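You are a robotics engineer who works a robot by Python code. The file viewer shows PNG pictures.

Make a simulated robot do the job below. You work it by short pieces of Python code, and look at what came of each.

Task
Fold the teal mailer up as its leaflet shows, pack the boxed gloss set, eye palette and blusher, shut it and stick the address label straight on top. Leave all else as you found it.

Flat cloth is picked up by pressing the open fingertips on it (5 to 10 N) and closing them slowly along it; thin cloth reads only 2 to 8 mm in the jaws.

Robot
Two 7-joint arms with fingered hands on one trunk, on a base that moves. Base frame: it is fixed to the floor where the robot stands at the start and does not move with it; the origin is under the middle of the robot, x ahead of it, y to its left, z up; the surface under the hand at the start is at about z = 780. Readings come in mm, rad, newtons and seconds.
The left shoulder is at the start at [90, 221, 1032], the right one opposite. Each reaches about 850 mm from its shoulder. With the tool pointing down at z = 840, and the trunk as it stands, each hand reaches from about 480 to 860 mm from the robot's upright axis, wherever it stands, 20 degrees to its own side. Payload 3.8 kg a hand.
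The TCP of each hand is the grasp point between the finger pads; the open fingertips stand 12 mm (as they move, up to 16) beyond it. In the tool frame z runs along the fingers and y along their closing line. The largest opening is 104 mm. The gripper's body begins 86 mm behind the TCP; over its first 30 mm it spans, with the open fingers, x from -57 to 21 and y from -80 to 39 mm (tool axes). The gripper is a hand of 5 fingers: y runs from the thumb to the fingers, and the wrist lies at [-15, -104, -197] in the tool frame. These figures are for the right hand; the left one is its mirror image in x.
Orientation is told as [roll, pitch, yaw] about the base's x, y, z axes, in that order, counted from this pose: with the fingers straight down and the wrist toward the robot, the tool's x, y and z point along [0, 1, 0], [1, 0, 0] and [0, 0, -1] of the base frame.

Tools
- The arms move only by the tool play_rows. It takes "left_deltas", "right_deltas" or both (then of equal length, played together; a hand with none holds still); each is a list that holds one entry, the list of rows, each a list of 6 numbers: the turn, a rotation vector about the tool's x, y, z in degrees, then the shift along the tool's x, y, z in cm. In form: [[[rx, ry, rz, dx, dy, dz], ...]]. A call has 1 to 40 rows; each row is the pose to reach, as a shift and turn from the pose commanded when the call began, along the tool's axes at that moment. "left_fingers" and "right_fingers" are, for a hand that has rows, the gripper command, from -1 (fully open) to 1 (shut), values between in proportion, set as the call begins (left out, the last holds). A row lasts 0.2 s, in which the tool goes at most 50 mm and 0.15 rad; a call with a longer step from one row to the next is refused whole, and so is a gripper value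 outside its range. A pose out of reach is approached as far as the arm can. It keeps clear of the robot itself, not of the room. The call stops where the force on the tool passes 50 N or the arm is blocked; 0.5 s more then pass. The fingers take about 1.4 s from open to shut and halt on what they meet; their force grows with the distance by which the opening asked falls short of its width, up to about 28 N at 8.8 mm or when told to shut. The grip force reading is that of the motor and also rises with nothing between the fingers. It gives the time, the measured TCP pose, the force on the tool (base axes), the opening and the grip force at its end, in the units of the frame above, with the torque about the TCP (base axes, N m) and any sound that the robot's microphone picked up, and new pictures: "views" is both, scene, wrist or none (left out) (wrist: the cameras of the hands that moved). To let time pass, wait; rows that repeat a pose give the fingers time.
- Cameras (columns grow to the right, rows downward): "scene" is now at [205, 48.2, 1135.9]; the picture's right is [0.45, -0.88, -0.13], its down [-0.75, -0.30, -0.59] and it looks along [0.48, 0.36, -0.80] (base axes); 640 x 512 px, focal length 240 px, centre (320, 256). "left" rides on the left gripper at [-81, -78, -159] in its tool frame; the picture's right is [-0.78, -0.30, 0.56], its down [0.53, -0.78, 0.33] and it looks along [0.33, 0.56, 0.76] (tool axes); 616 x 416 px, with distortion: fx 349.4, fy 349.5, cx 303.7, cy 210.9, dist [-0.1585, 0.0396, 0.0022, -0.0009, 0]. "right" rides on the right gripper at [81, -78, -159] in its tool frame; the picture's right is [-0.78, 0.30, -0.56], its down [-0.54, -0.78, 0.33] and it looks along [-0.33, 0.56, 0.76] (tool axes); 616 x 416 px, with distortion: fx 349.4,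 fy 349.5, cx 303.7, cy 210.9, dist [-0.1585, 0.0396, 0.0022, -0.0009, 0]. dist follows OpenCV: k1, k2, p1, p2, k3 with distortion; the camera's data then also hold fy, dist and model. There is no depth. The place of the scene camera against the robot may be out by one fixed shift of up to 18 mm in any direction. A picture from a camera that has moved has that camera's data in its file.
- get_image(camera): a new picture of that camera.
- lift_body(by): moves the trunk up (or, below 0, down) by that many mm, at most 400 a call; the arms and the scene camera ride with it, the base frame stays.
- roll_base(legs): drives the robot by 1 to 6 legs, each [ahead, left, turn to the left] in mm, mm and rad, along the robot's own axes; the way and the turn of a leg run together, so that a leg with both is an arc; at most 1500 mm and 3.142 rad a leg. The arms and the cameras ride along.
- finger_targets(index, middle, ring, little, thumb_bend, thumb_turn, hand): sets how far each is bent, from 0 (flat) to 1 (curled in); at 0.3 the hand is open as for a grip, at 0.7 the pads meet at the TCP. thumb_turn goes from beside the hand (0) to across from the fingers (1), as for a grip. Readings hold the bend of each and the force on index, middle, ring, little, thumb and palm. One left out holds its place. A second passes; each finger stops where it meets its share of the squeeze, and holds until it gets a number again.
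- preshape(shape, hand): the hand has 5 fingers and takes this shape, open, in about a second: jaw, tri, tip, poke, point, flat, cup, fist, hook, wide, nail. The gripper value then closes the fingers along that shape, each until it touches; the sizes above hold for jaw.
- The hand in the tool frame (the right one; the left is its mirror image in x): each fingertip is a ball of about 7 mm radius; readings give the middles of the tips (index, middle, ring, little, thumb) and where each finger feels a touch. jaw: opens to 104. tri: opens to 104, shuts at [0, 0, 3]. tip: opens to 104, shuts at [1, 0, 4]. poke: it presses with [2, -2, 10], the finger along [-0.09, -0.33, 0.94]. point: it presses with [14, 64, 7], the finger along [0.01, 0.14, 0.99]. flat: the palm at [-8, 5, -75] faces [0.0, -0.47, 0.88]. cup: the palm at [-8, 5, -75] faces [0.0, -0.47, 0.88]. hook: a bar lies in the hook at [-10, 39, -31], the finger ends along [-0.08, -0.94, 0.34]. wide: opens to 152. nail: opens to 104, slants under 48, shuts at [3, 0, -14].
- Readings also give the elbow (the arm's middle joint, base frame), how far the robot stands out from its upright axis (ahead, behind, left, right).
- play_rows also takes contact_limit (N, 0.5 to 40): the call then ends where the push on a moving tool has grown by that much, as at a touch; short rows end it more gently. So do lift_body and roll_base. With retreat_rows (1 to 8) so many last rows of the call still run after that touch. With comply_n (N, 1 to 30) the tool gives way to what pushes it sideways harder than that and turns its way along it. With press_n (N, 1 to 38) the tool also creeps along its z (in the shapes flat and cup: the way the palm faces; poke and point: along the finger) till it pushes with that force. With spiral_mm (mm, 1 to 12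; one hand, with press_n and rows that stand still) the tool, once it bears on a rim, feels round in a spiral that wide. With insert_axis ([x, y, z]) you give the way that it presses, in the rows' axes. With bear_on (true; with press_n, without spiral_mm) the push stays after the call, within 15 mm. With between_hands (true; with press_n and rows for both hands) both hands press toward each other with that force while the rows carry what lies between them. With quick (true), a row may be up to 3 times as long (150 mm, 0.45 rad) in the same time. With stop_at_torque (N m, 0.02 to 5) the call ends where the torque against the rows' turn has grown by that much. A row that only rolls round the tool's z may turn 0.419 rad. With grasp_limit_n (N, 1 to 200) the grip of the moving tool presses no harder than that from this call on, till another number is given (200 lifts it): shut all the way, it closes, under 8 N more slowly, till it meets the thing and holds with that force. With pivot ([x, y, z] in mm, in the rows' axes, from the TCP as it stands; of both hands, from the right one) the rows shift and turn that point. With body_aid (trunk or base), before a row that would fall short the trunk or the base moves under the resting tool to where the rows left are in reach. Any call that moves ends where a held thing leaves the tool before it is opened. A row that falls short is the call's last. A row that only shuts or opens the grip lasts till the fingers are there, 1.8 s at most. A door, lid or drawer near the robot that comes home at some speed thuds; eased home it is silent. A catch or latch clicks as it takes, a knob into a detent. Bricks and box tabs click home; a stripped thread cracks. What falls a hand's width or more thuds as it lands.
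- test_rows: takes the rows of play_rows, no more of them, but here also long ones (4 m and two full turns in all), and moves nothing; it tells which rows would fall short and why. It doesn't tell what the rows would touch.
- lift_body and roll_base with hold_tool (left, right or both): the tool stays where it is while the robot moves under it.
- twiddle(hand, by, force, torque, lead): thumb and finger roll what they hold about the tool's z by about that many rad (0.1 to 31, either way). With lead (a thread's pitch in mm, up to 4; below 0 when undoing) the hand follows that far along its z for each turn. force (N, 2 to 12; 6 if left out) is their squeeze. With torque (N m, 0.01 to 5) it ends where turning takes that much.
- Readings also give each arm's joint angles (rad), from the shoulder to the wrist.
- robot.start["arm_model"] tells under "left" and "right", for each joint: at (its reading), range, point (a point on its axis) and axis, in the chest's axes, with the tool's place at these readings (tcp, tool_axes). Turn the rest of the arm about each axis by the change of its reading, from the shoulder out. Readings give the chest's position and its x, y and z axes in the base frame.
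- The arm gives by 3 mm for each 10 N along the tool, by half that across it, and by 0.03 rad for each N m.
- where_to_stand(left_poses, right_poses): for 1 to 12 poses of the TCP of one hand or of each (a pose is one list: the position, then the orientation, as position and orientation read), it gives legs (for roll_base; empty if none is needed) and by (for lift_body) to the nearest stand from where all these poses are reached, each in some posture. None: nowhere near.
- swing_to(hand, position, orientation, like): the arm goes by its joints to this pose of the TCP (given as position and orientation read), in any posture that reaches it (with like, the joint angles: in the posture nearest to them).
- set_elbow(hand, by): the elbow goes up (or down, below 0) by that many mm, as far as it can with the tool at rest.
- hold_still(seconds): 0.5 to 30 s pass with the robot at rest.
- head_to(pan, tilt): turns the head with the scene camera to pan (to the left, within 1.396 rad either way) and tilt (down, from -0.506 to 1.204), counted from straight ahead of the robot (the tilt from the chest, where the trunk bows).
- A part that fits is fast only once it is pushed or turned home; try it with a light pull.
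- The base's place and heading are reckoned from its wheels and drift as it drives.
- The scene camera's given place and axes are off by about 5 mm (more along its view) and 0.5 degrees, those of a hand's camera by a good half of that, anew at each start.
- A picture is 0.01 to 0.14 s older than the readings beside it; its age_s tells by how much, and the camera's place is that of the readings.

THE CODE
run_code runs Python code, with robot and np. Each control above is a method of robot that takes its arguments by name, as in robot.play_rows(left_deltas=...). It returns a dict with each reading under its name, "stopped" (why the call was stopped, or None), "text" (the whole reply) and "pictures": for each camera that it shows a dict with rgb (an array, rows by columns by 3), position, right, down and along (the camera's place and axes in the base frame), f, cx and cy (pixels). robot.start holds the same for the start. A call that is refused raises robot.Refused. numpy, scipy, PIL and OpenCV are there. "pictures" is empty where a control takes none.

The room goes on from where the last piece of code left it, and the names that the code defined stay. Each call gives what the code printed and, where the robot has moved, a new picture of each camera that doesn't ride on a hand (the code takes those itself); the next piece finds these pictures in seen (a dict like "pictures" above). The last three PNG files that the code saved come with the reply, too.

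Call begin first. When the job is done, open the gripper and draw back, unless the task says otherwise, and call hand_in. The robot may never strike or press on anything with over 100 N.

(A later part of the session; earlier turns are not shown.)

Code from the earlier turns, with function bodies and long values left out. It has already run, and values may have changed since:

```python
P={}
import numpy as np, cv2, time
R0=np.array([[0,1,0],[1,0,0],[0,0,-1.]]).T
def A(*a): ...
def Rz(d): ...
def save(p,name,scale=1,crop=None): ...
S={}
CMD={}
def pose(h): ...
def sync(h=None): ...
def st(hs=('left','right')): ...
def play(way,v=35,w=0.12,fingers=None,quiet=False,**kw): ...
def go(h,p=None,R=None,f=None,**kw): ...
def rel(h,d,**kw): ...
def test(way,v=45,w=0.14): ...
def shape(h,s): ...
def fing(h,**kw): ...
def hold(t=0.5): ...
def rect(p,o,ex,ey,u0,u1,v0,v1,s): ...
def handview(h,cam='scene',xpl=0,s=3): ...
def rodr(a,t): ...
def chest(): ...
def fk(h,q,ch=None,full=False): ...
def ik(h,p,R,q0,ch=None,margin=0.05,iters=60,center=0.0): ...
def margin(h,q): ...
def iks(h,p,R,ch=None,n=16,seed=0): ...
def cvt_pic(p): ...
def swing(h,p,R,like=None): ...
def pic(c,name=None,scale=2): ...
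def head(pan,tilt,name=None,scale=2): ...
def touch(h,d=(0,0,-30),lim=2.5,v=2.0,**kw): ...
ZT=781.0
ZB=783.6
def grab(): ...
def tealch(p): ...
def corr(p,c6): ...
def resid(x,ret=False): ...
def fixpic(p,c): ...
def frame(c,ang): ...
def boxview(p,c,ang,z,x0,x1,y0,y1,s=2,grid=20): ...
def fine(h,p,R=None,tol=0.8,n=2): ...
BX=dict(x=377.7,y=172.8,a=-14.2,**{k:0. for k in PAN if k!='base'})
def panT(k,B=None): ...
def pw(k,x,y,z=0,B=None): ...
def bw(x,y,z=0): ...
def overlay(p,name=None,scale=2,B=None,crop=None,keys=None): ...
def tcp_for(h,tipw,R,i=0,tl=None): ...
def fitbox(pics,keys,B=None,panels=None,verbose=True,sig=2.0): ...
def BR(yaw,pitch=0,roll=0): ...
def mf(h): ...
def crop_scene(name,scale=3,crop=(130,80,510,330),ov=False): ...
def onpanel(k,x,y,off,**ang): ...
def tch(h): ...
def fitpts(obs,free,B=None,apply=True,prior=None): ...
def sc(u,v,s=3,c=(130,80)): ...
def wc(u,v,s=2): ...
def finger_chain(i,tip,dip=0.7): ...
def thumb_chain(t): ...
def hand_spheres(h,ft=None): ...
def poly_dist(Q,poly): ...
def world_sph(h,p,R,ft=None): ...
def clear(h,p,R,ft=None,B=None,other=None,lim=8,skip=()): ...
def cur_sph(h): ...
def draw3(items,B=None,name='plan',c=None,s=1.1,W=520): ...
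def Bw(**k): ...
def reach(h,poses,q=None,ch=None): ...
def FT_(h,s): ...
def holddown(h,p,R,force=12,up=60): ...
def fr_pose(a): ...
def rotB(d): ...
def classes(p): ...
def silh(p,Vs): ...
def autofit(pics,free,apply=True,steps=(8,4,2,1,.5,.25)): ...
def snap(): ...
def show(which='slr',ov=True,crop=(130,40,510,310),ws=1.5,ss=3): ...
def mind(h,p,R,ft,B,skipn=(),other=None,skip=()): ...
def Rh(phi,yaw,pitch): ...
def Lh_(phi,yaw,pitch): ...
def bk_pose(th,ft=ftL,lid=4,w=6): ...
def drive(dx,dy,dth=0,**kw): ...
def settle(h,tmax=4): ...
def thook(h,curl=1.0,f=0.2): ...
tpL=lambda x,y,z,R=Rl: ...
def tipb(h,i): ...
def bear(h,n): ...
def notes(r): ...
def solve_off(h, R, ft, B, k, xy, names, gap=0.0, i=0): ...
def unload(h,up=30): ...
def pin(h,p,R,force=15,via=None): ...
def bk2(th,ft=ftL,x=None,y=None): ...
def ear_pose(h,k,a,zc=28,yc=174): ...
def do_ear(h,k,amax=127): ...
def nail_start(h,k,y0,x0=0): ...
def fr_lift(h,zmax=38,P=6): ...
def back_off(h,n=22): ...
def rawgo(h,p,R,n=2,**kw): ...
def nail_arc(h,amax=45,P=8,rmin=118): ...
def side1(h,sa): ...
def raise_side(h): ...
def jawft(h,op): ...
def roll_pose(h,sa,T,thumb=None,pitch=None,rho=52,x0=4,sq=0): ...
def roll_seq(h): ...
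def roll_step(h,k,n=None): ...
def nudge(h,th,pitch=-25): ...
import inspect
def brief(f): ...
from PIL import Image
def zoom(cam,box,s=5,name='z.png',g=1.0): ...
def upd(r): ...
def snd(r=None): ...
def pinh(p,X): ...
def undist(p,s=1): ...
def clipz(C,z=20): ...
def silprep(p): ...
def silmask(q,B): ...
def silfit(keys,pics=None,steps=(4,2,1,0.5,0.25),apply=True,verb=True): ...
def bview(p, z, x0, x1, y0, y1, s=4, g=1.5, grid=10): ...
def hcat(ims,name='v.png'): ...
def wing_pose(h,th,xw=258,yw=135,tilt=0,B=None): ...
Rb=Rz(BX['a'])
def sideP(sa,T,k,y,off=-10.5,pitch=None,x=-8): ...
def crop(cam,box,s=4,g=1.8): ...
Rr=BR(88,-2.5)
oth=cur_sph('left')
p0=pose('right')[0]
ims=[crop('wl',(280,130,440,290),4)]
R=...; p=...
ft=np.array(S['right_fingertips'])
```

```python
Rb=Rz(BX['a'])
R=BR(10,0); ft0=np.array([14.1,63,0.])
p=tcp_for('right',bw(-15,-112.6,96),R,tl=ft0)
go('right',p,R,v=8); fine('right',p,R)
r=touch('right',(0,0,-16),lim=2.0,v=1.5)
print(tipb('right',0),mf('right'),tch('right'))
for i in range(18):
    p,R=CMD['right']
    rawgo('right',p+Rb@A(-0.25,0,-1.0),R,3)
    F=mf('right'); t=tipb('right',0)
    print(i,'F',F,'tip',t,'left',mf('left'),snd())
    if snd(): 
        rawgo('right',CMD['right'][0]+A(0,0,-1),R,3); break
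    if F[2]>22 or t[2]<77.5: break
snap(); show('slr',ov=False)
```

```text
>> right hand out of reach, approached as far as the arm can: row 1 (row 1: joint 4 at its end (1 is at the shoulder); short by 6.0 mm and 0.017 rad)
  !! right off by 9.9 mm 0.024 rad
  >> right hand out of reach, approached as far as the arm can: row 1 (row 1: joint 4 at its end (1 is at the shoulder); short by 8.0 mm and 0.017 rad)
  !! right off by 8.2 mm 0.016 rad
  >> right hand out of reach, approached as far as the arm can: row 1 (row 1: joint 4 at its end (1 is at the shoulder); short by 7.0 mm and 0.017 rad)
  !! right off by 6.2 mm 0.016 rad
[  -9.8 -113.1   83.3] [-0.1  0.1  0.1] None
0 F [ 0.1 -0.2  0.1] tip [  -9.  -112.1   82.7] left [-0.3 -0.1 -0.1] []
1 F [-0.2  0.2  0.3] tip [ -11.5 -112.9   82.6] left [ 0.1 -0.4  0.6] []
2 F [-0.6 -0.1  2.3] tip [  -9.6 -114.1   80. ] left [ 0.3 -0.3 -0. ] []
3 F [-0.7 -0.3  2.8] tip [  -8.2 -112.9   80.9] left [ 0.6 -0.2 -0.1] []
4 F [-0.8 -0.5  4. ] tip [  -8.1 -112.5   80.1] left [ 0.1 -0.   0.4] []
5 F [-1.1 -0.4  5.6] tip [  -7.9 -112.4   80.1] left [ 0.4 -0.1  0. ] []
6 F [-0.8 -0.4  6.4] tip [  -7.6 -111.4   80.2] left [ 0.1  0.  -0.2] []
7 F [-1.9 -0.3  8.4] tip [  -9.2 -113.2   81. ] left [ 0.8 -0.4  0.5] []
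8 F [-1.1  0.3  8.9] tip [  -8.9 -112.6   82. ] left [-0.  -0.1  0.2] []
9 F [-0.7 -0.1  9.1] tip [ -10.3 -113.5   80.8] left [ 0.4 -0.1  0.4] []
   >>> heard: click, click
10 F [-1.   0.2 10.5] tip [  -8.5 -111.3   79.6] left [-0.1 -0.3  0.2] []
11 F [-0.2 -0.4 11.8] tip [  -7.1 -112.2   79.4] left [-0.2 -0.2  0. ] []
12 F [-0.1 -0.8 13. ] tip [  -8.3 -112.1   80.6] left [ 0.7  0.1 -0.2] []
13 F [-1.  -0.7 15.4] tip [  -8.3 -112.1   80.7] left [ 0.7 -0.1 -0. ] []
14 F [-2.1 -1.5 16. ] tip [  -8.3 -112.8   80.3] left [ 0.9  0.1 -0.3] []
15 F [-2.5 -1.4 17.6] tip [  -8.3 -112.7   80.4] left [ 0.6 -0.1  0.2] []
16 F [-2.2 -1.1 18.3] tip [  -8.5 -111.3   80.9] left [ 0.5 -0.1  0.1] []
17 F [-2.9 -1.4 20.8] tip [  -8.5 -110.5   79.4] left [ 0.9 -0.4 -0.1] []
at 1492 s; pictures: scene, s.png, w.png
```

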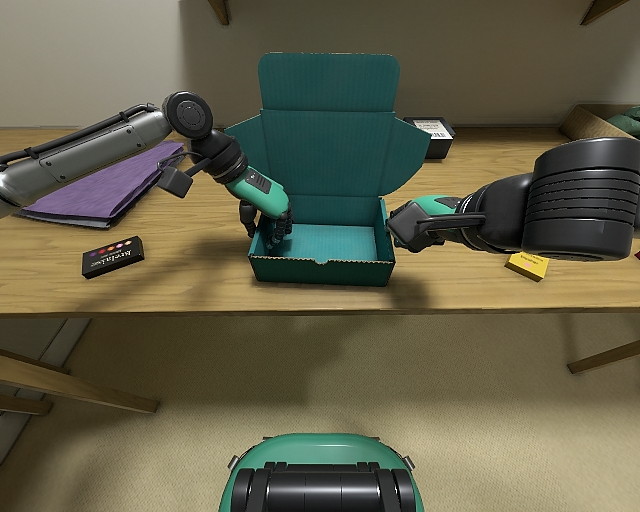

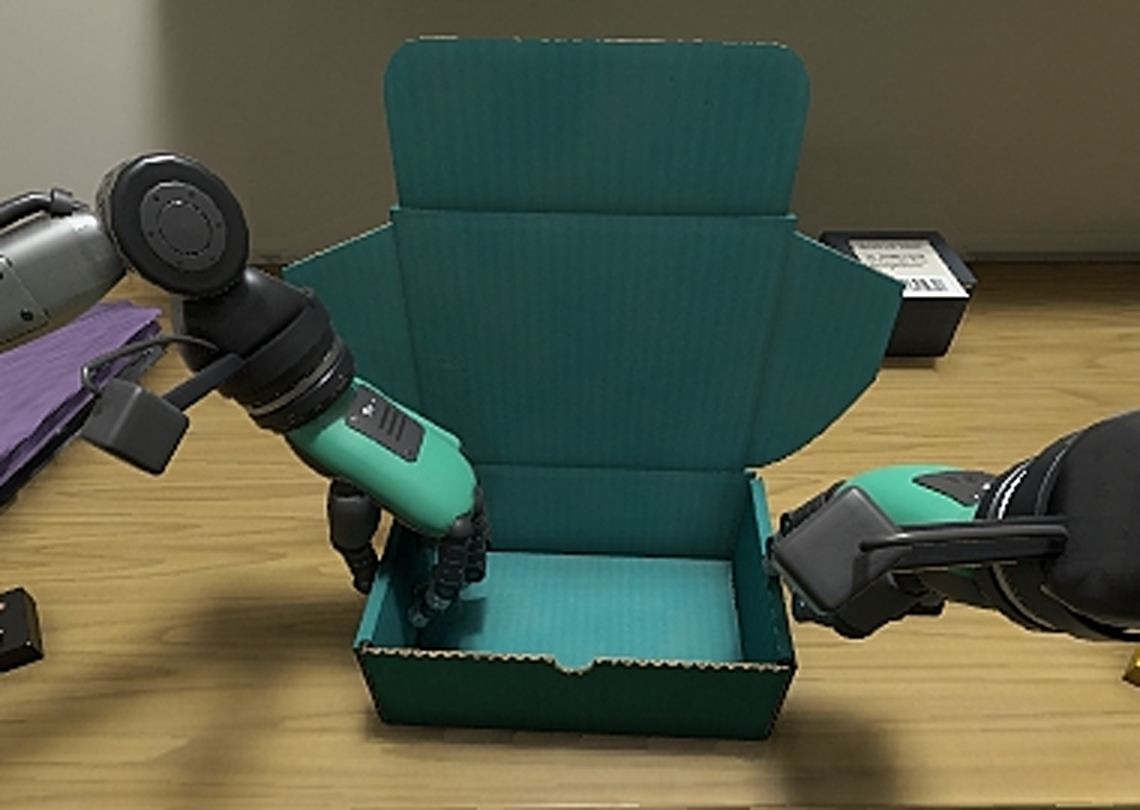

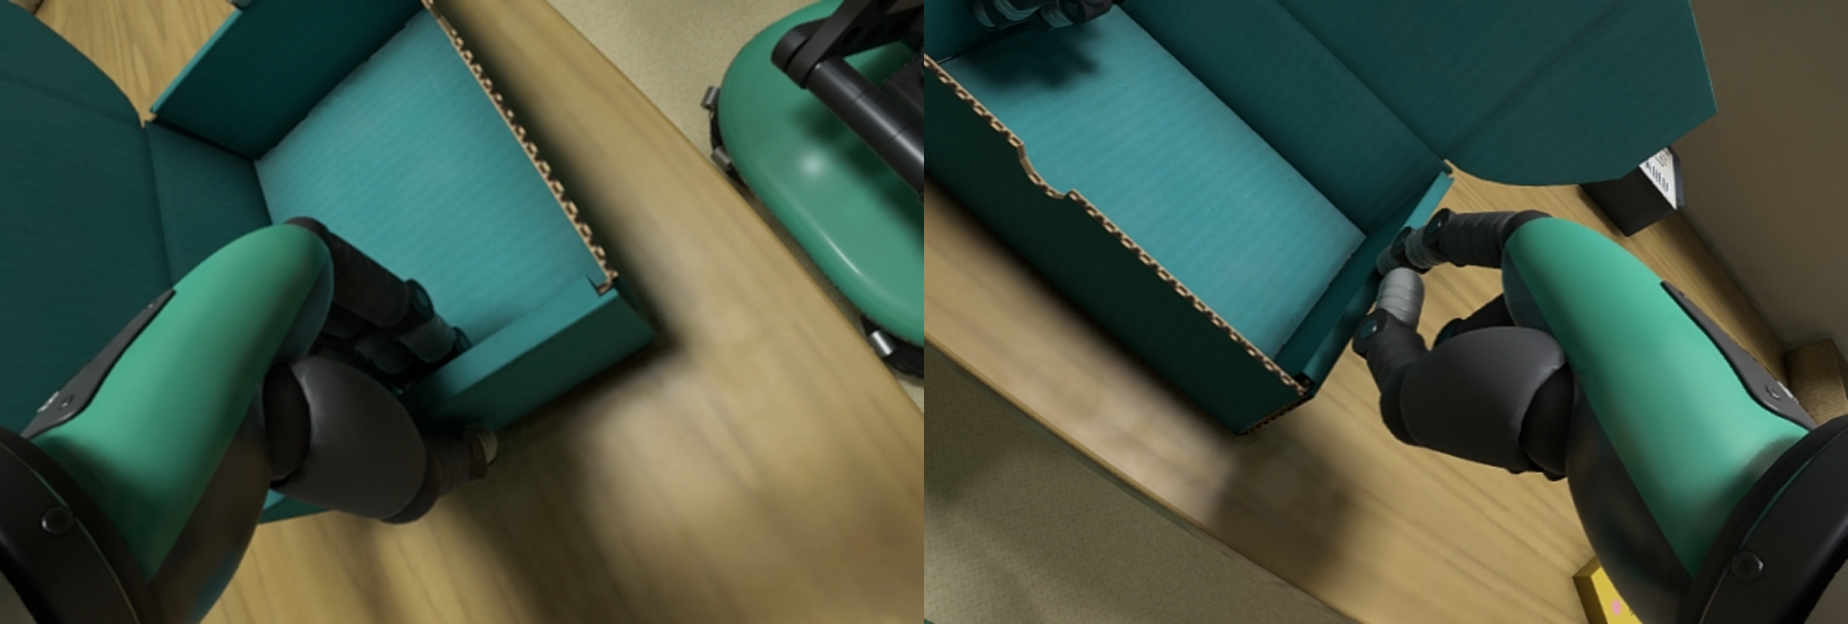

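```python
for dz in (3,3,4,5,6):
    p,R=CMD['right']; rawgo('right',p+A(1,0,dz),R,3)
sync('right') if 'h' in inspect.signature(sync).parameters else sync()
rel('right',(25,-30,50),v=20)
go('left',f=1-50/52); settle('left'); print(S['left_finger forces'])
rel('left',(0,0,100),v=20)
play({'left':[(bw(-20,200,150),BR(-75,0))],'right':[(bw(-20,-220,150),BR(60,0))]},v=35)
shape('right','jaw')
st(); snap(); silfit(['x','y','a'],[P['s']],steps=(1,0.5)); show('slr',ov=False)
```

```text
[0.1, 0.1, 0.0, 0.1, 0.0, 0.1]
L p [362.1 356.6 934.9] rpy [  0.2  -0.1 -78.9] F [ 0.9 -0.5 -0.4] op 49.7 ff [0.1, 0.0, 0.1, 0.1, 0.0, 0.1] q [1.62, 1.13, -1.04, 1.83, 1.96, -1.4, -0.66] elb [  99.7  634.6 1021.9]
R p [330.8 -59.1 934.7] rpy [ 0.1 -0.3 55.6] F [-0.7 -0.3  0.6] op 93.2 ff [0.0, 0.0, 0.0, 0.1, 0.0, 0.0] q [1.91, 1.39, -1.36, 2.09, 1.88, -1.17, -0.27] elb [  22.8 -341.9 1052. ]
silfit {'x': 368.0, 'y': 156.3, 'a': -4.1} gain 155
at 1506 s; pictures: scene, s.png, w.png
```

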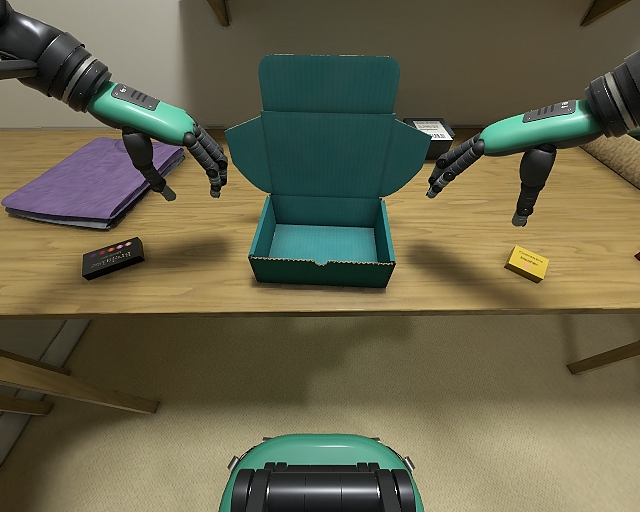

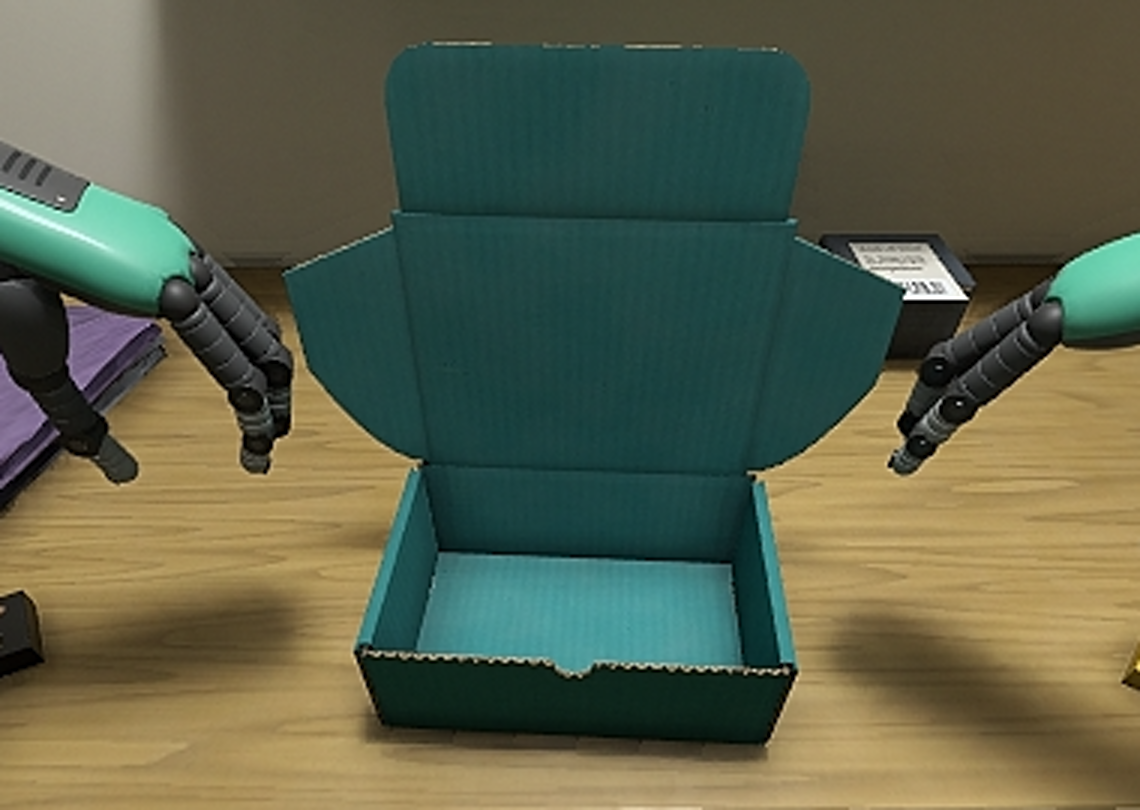

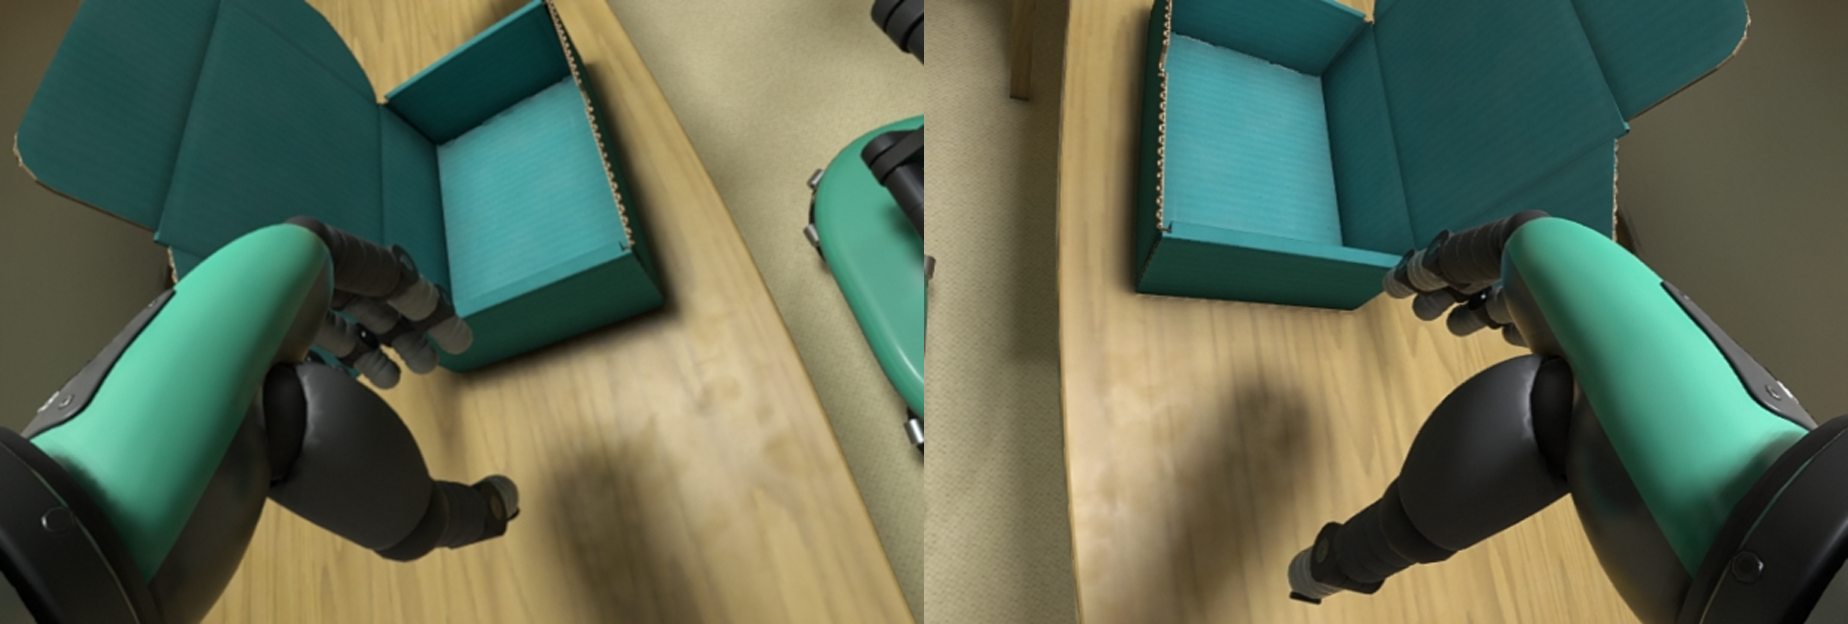

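```python
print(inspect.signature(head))
go('right',A(300,-120,1040),Rz(40)@R0,v=40)
head(-0.75,0.62); P['hr2']=pic('scene')
head(0.6,0.62); P['hl2']=pic('scene')
head(0,0.62)
hcat([np.array(Image.fromarray(P[k]['rgb']).resize((960,768),Image.BICUBIC)) for k in ('hl2','hr2')])
```

```text
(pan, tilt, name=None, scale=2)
at 1515 s; pictures: scene, v.png
```

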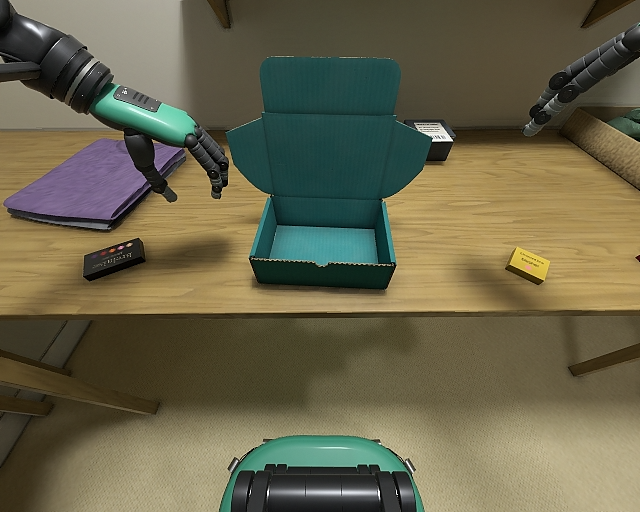

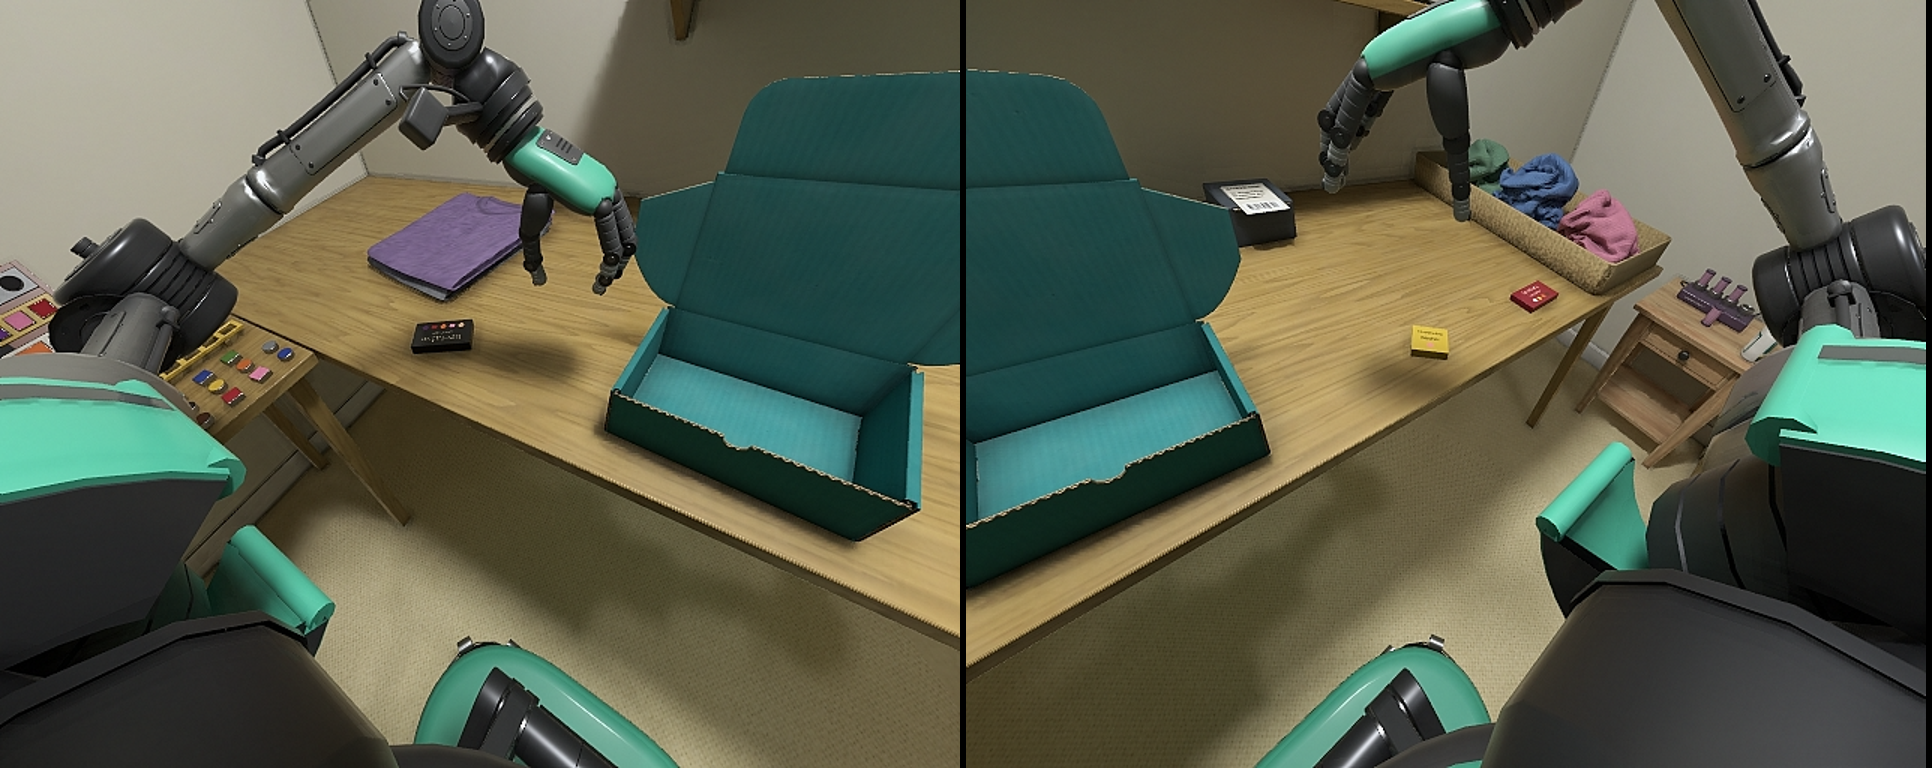

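```python
def tview(p,z,x0,x1,y0,y1,s=4,g=1.4,grid=20):
    old=dict(BX); BX.update(x=0,y=0,a=0)
    try: return bview(p,z-ZB,x0,x1,y0,y1,s,g,grid)
    finally: BX.update(old)
R=Rz(25)@R0
print(test({'left':[(A(350,480,930),Rz(-25)@R0),(A(345,560,880),R),(A(345,560,795),R)]}))
play({'left':[(A(350,480,930),Rz(-25)@R0),(A(345,560,880),R)]},v=35,fingers={'left':-0.7})
settle('left'); snap()
hcat([tview(P['wl'],ZT+18,270,420,485,635),tview(P['hl2'],ZT+18,270,420,485,635)],'v.png')
hcat([tview(P['hr2'],ZT+18,280,400,-290,-170),tview(P['hr2'],ZT+12,270,430,-600,-440)],'v2.png')
save(P['wl'],'w.png',1.5)
```

```text
every row is in reach
left fingertips at the last pose, as now bent (base frame): [[198.0, 650.0, 789.0], [187.0, 663.0, 789.0], [176.0, 676.0, 793.0], [167.0, 688.0, 805.0], [146.0, 611.0, 790.0]]
  !! left off by 3.8 mm 0.008 rad
at 1522 s; pictures: scene, v.png, v2.png, w.png
```

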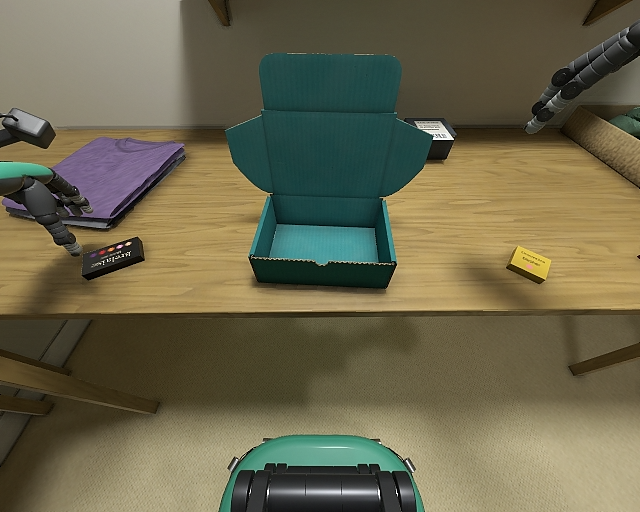

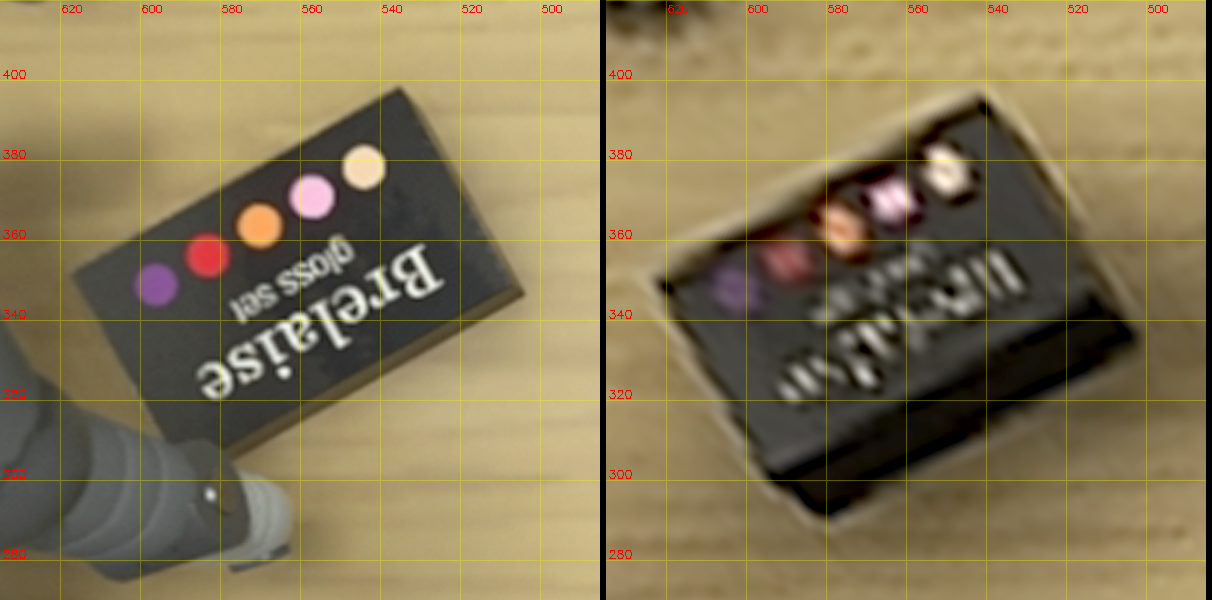

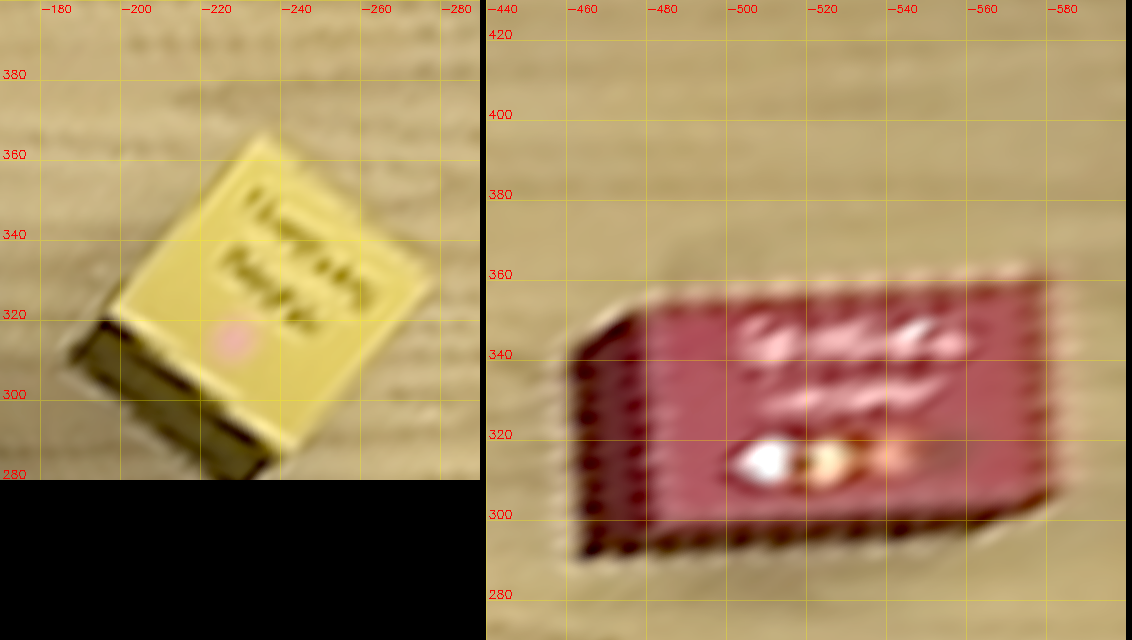

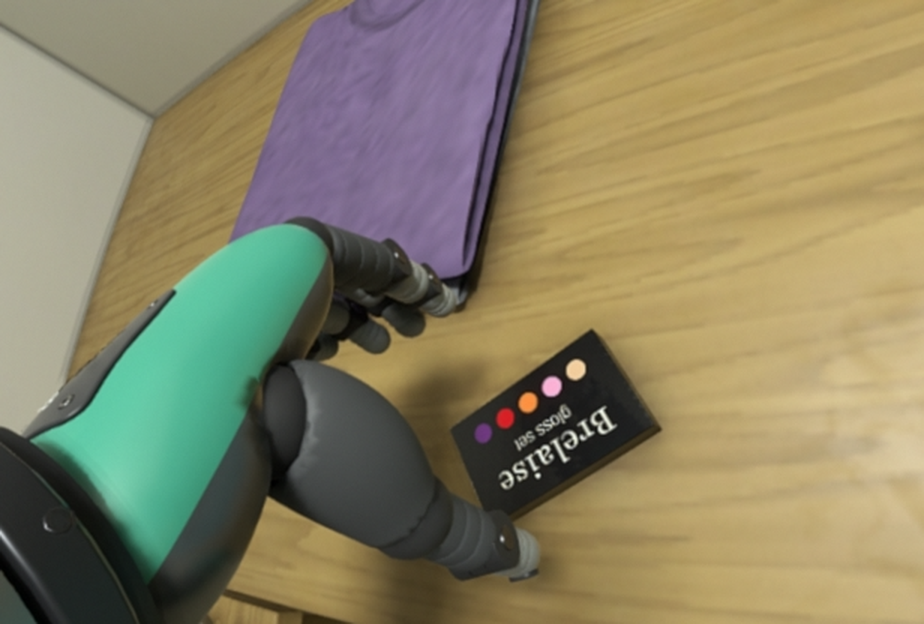

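```python
R=Rz(29.6)@R0
c=A(350.6,562.5,ZT+14.5); p=c-5*R[:,0]
go('left',p+A(0,0,45),R,v=20,f=1-80/52); settle('left'); fine('left',p+A(0,0,45),R)
go('left',p,R,v=6,contact_limit=4)
print(pose('left')[0],mf('left'),S['left_finger forces'])
go('left',f=1,grasp_limit_n=9); settle('left')
print(S['left_opening'],S['left_finger forces'],mf('left'))
rel('left',(0,0,25),v=6)
print(S['left_opening'],S['left_finger forces'],mf('left'))
rel('left',(0,0,60),v=15)
snap(); save(P['wl'],'w.png',1.5); st(['left'])
```

```text
[352.9 557.8 795.8] [-0.3  0.2  0.1] [0.0, 0.0, 0.0, 0.1, 0.0, 0.0]
51.4 [5.2, 2.4, 2.0, 0.0, 9.4, 0.0] [ 0.   0.4 -0.2]
51.3 [4.9, 2.9, 1.7, 0.0, 9.4, 0.0] [-0.2 -0.5 -0.8]
L p [352.4 556.8 881.3] rpy [-0.2  0.  29.5] F [ 0.8 -1.3  0.2] op 51.3 ff [4.8, 2.9, 1.6, 0.0, 9.4, 0.1] q [1.47, 1.63, -1.08, 2.2, 1.08, -1.36, 1.14] elb [ -35.6  675.2 1047.2]
at 1538 s; pictures: scene, w.png
```

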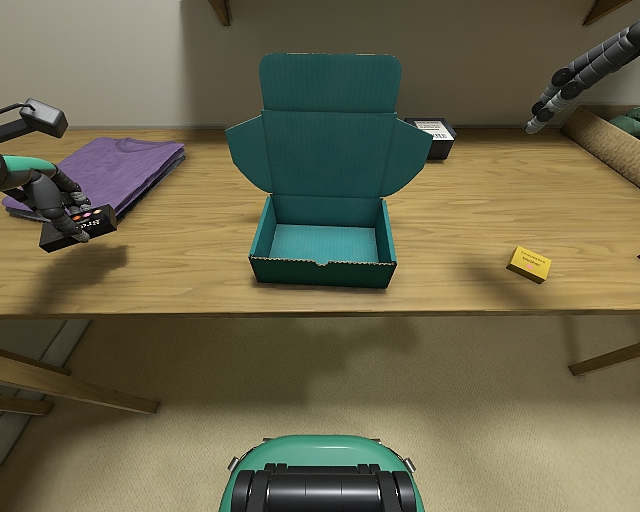

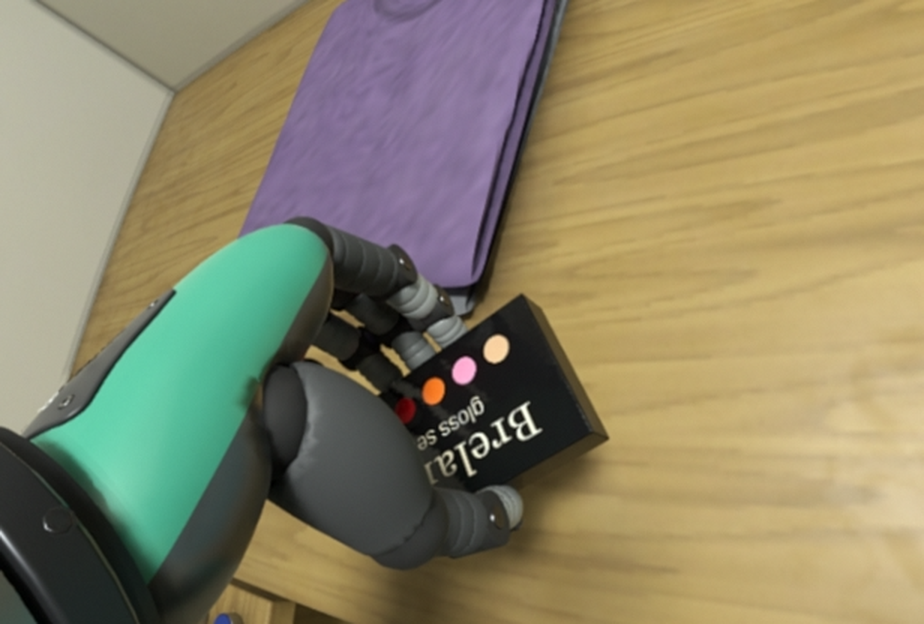

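```python
Rb=Rz(BX['a']); R=BR(-90,0)
print(clear('left',bw(3,46,15),R,ft=jawft('left',66),lim=15,skip=('base',)))
way=[(A(350,500,915),Rz(0)@R0),(A(350,440,915),Rz(-50)@R0),(bw(-5,200,130),R),(bw(3,46,125),R)]
print(test({'left':way+[(bw(3,46,15),R)]}).split('\n')[0] if isinstance(test({'left':way}),str) else '')
play({'left':way},v=30,w=0.10)
go('left',bw(3,46,26),R,v=12); fine('left',bw(3,46,24),R)
print(mf('left'),S['left_finger forces'])
r=touch('left',(0,0,-14),lim=1.5,v=1.5)
print(pose('left')[0]-bw(0,0,0),mf('left'),S['left_finger forces'])
snap(); show('sl',ov=False)
```

```text
mid3/table:7 idx3/table:7 th3/table:8 ring3/table:11 th1/iL:11 th2/iL:13 th3/iL:13
every row is in reach
[-0.  -0.  -0.8] [4.5, 2.7, 1.5, 0.0, 8.7, 0.0]
[ 5.3 45.2 14.7] [ 0.3 -0.2 -0.6] [4.6, 2.8, 1.4, 0.1, 8.9, 0.0]
at 1554 s; pictures: scene, s.png, w.png
```

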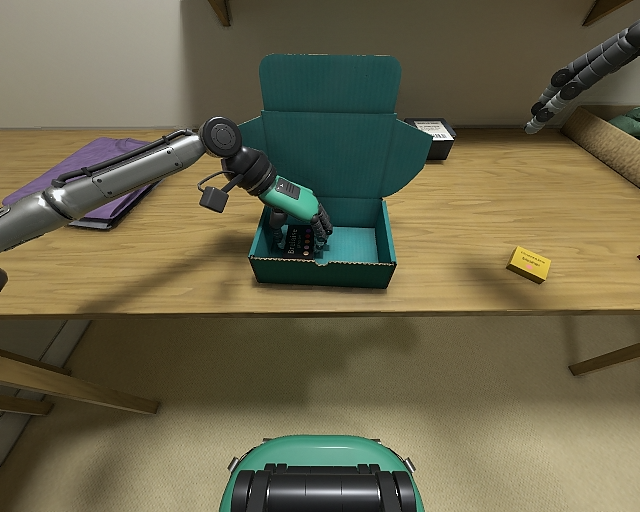

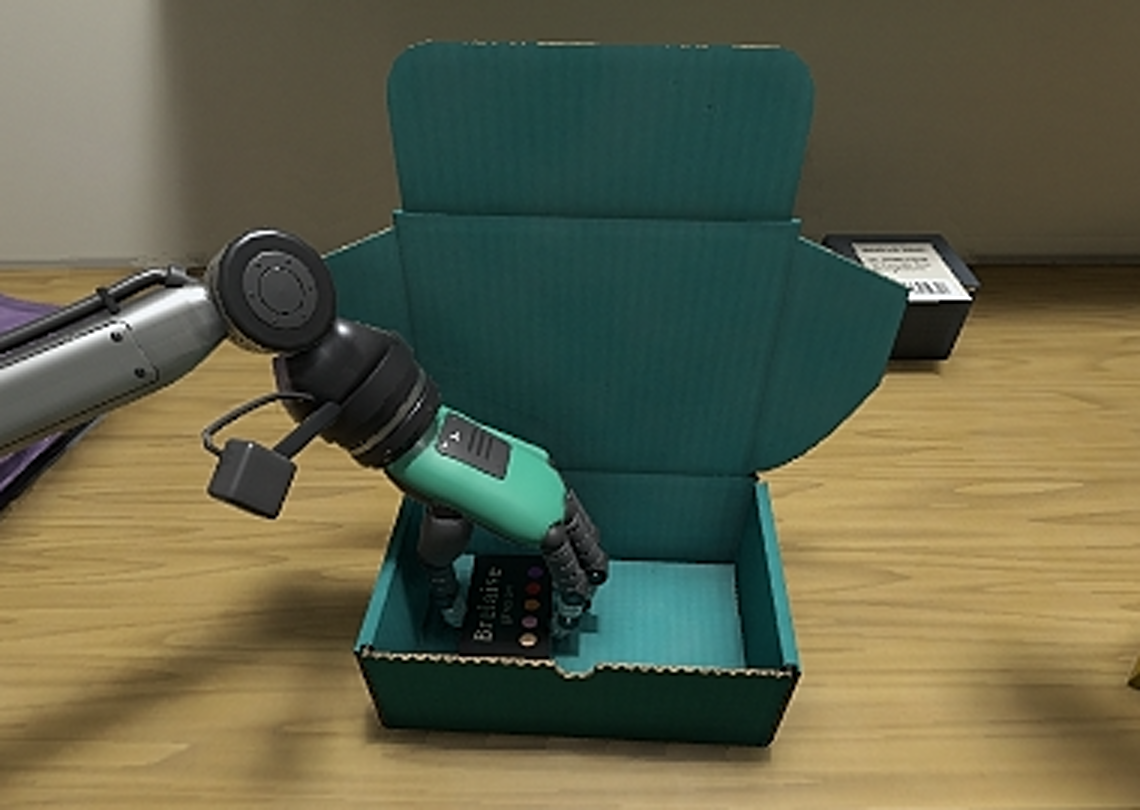

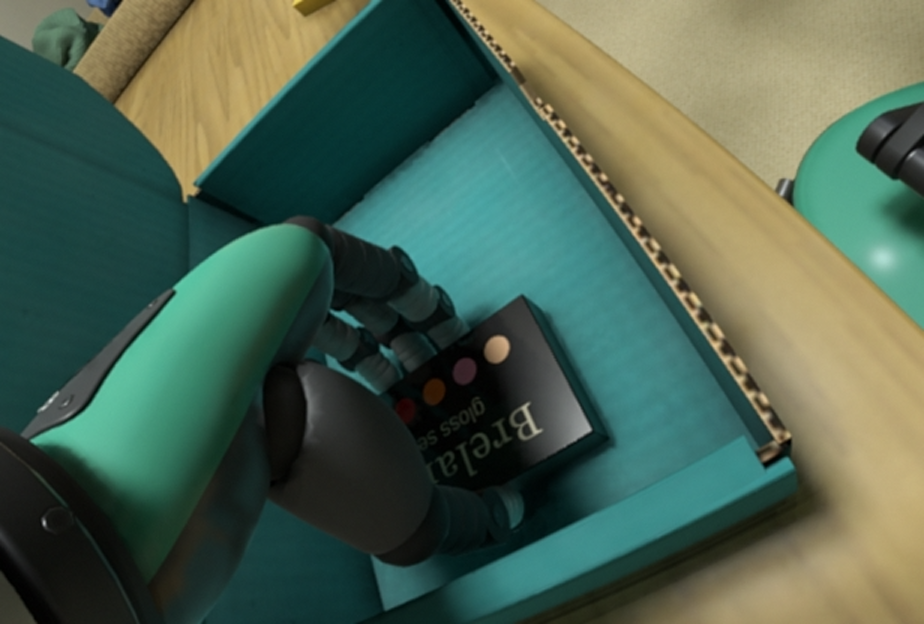

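```python
p,R=CMD['left']
go('left',bw(3,51,15.5),R,v=2)
go('left',bw(3,51,13.6),R,v=1); print(mf('left'))
go('left',f=1-66/52); settle('left'); print(S['left_opening'],S['left_finger forces'],mf('left'))
go('left',bw(3,50,40),R,v=6); print(S['left_finger forces'],mf('left'))
go('left',bw(0,50,130),R,v=20)
play({'left':[(bw(-30,230,170),BR(-75,0))]},v=35)
snap(); show('s',ov=False)
# right hand reach for the palette
for dy in (0,-150,-250):
    pass
print(robot.where_to_stand.__doc__)
print(test({'right':[(A(330,-530,900),Rz(3)@R0),(A(330,-530,795),Rz(3)@R0)]}))
```

```text
[1.4 0.1 2.6]
67.9 [0.0, 0.0, 0.0, 0.0, 0.0, 0.0] [ 0.3 -0.2 -0.1]
[0.0, 0.0, 0.0, 0.1, 0.0, 0.1] [-0.4  0.1  0.4]
None
every row is in reach
right fingertips at the last pose, as now bent (base frame): [[522.0, -389.0, 793.0], [528.0, -404.0, 792.0], [534.0, -419.0, 796.0], [536.0, -435.0, 815.0], [413.0, -433.0, 793.0]]
at 1569 s; pictures: scene, s.png
```

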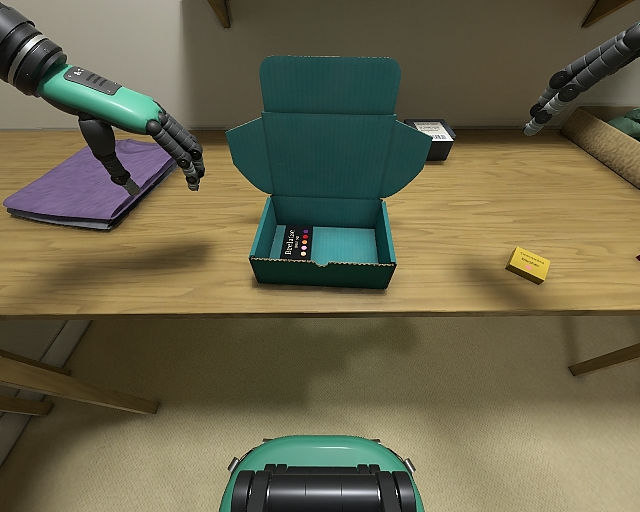

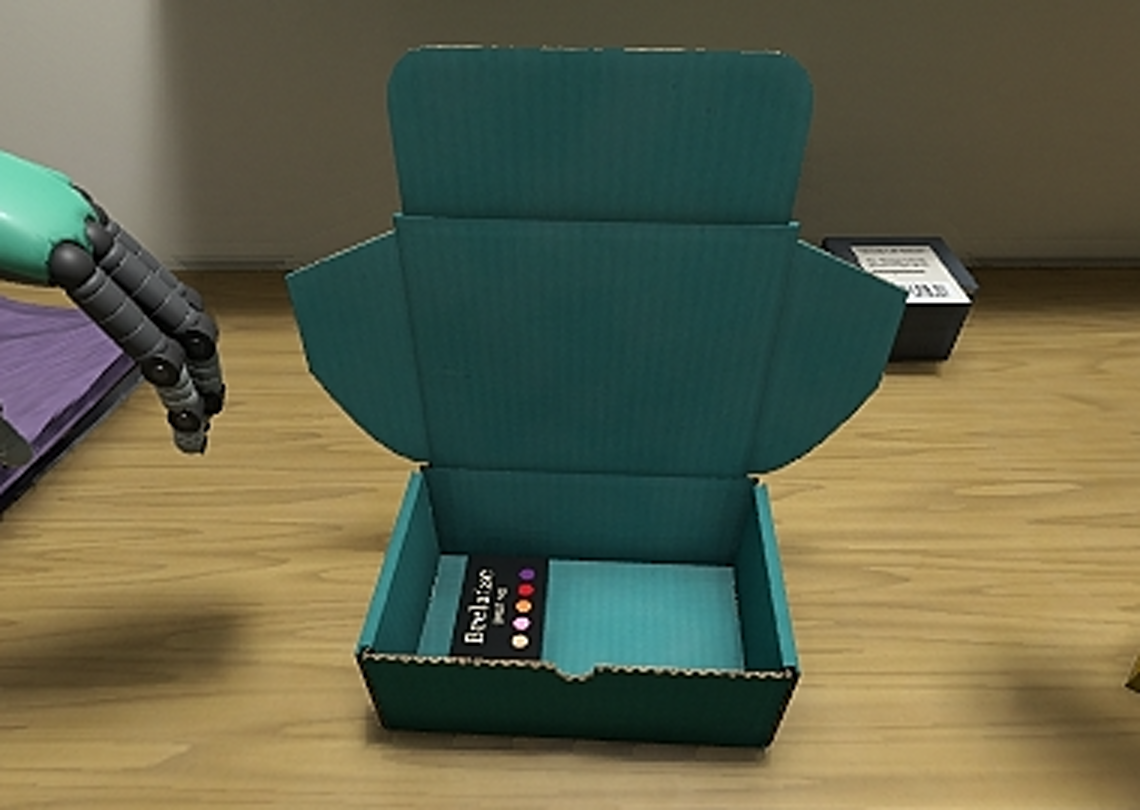

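```python
R=Rz(3)@R0
play({'right':[(A(325,-330,940),Rz(20)@R0),(A(330,-530,885),R)]},v=35,fingers={'right':1-84/52})
settle('right'); st(['right']); snap()
hcat([tview(P['wr'],ZT+12,260,400,-610,-440,5)],'v.png'); save(P['wr'],'w.png',1.5)
```

```text
!! right off by 4.1 mm 0.003 rad
R p [ 331.2 -531.4  885.7] rpy [-0.1  0.   3.2] F [ 1.1 -0.4  0.7] op 83.7 ff [0.0, 0.0, 0.0, 0.0, 0.0, 0.0] q [1.78, 1.58, -1.35, 1.03, 1.88, -1.18, -0.67] elb [ -26.9 -353.7 1040. ]
at 1575 s; pictures: scene, v.png, w.png
```

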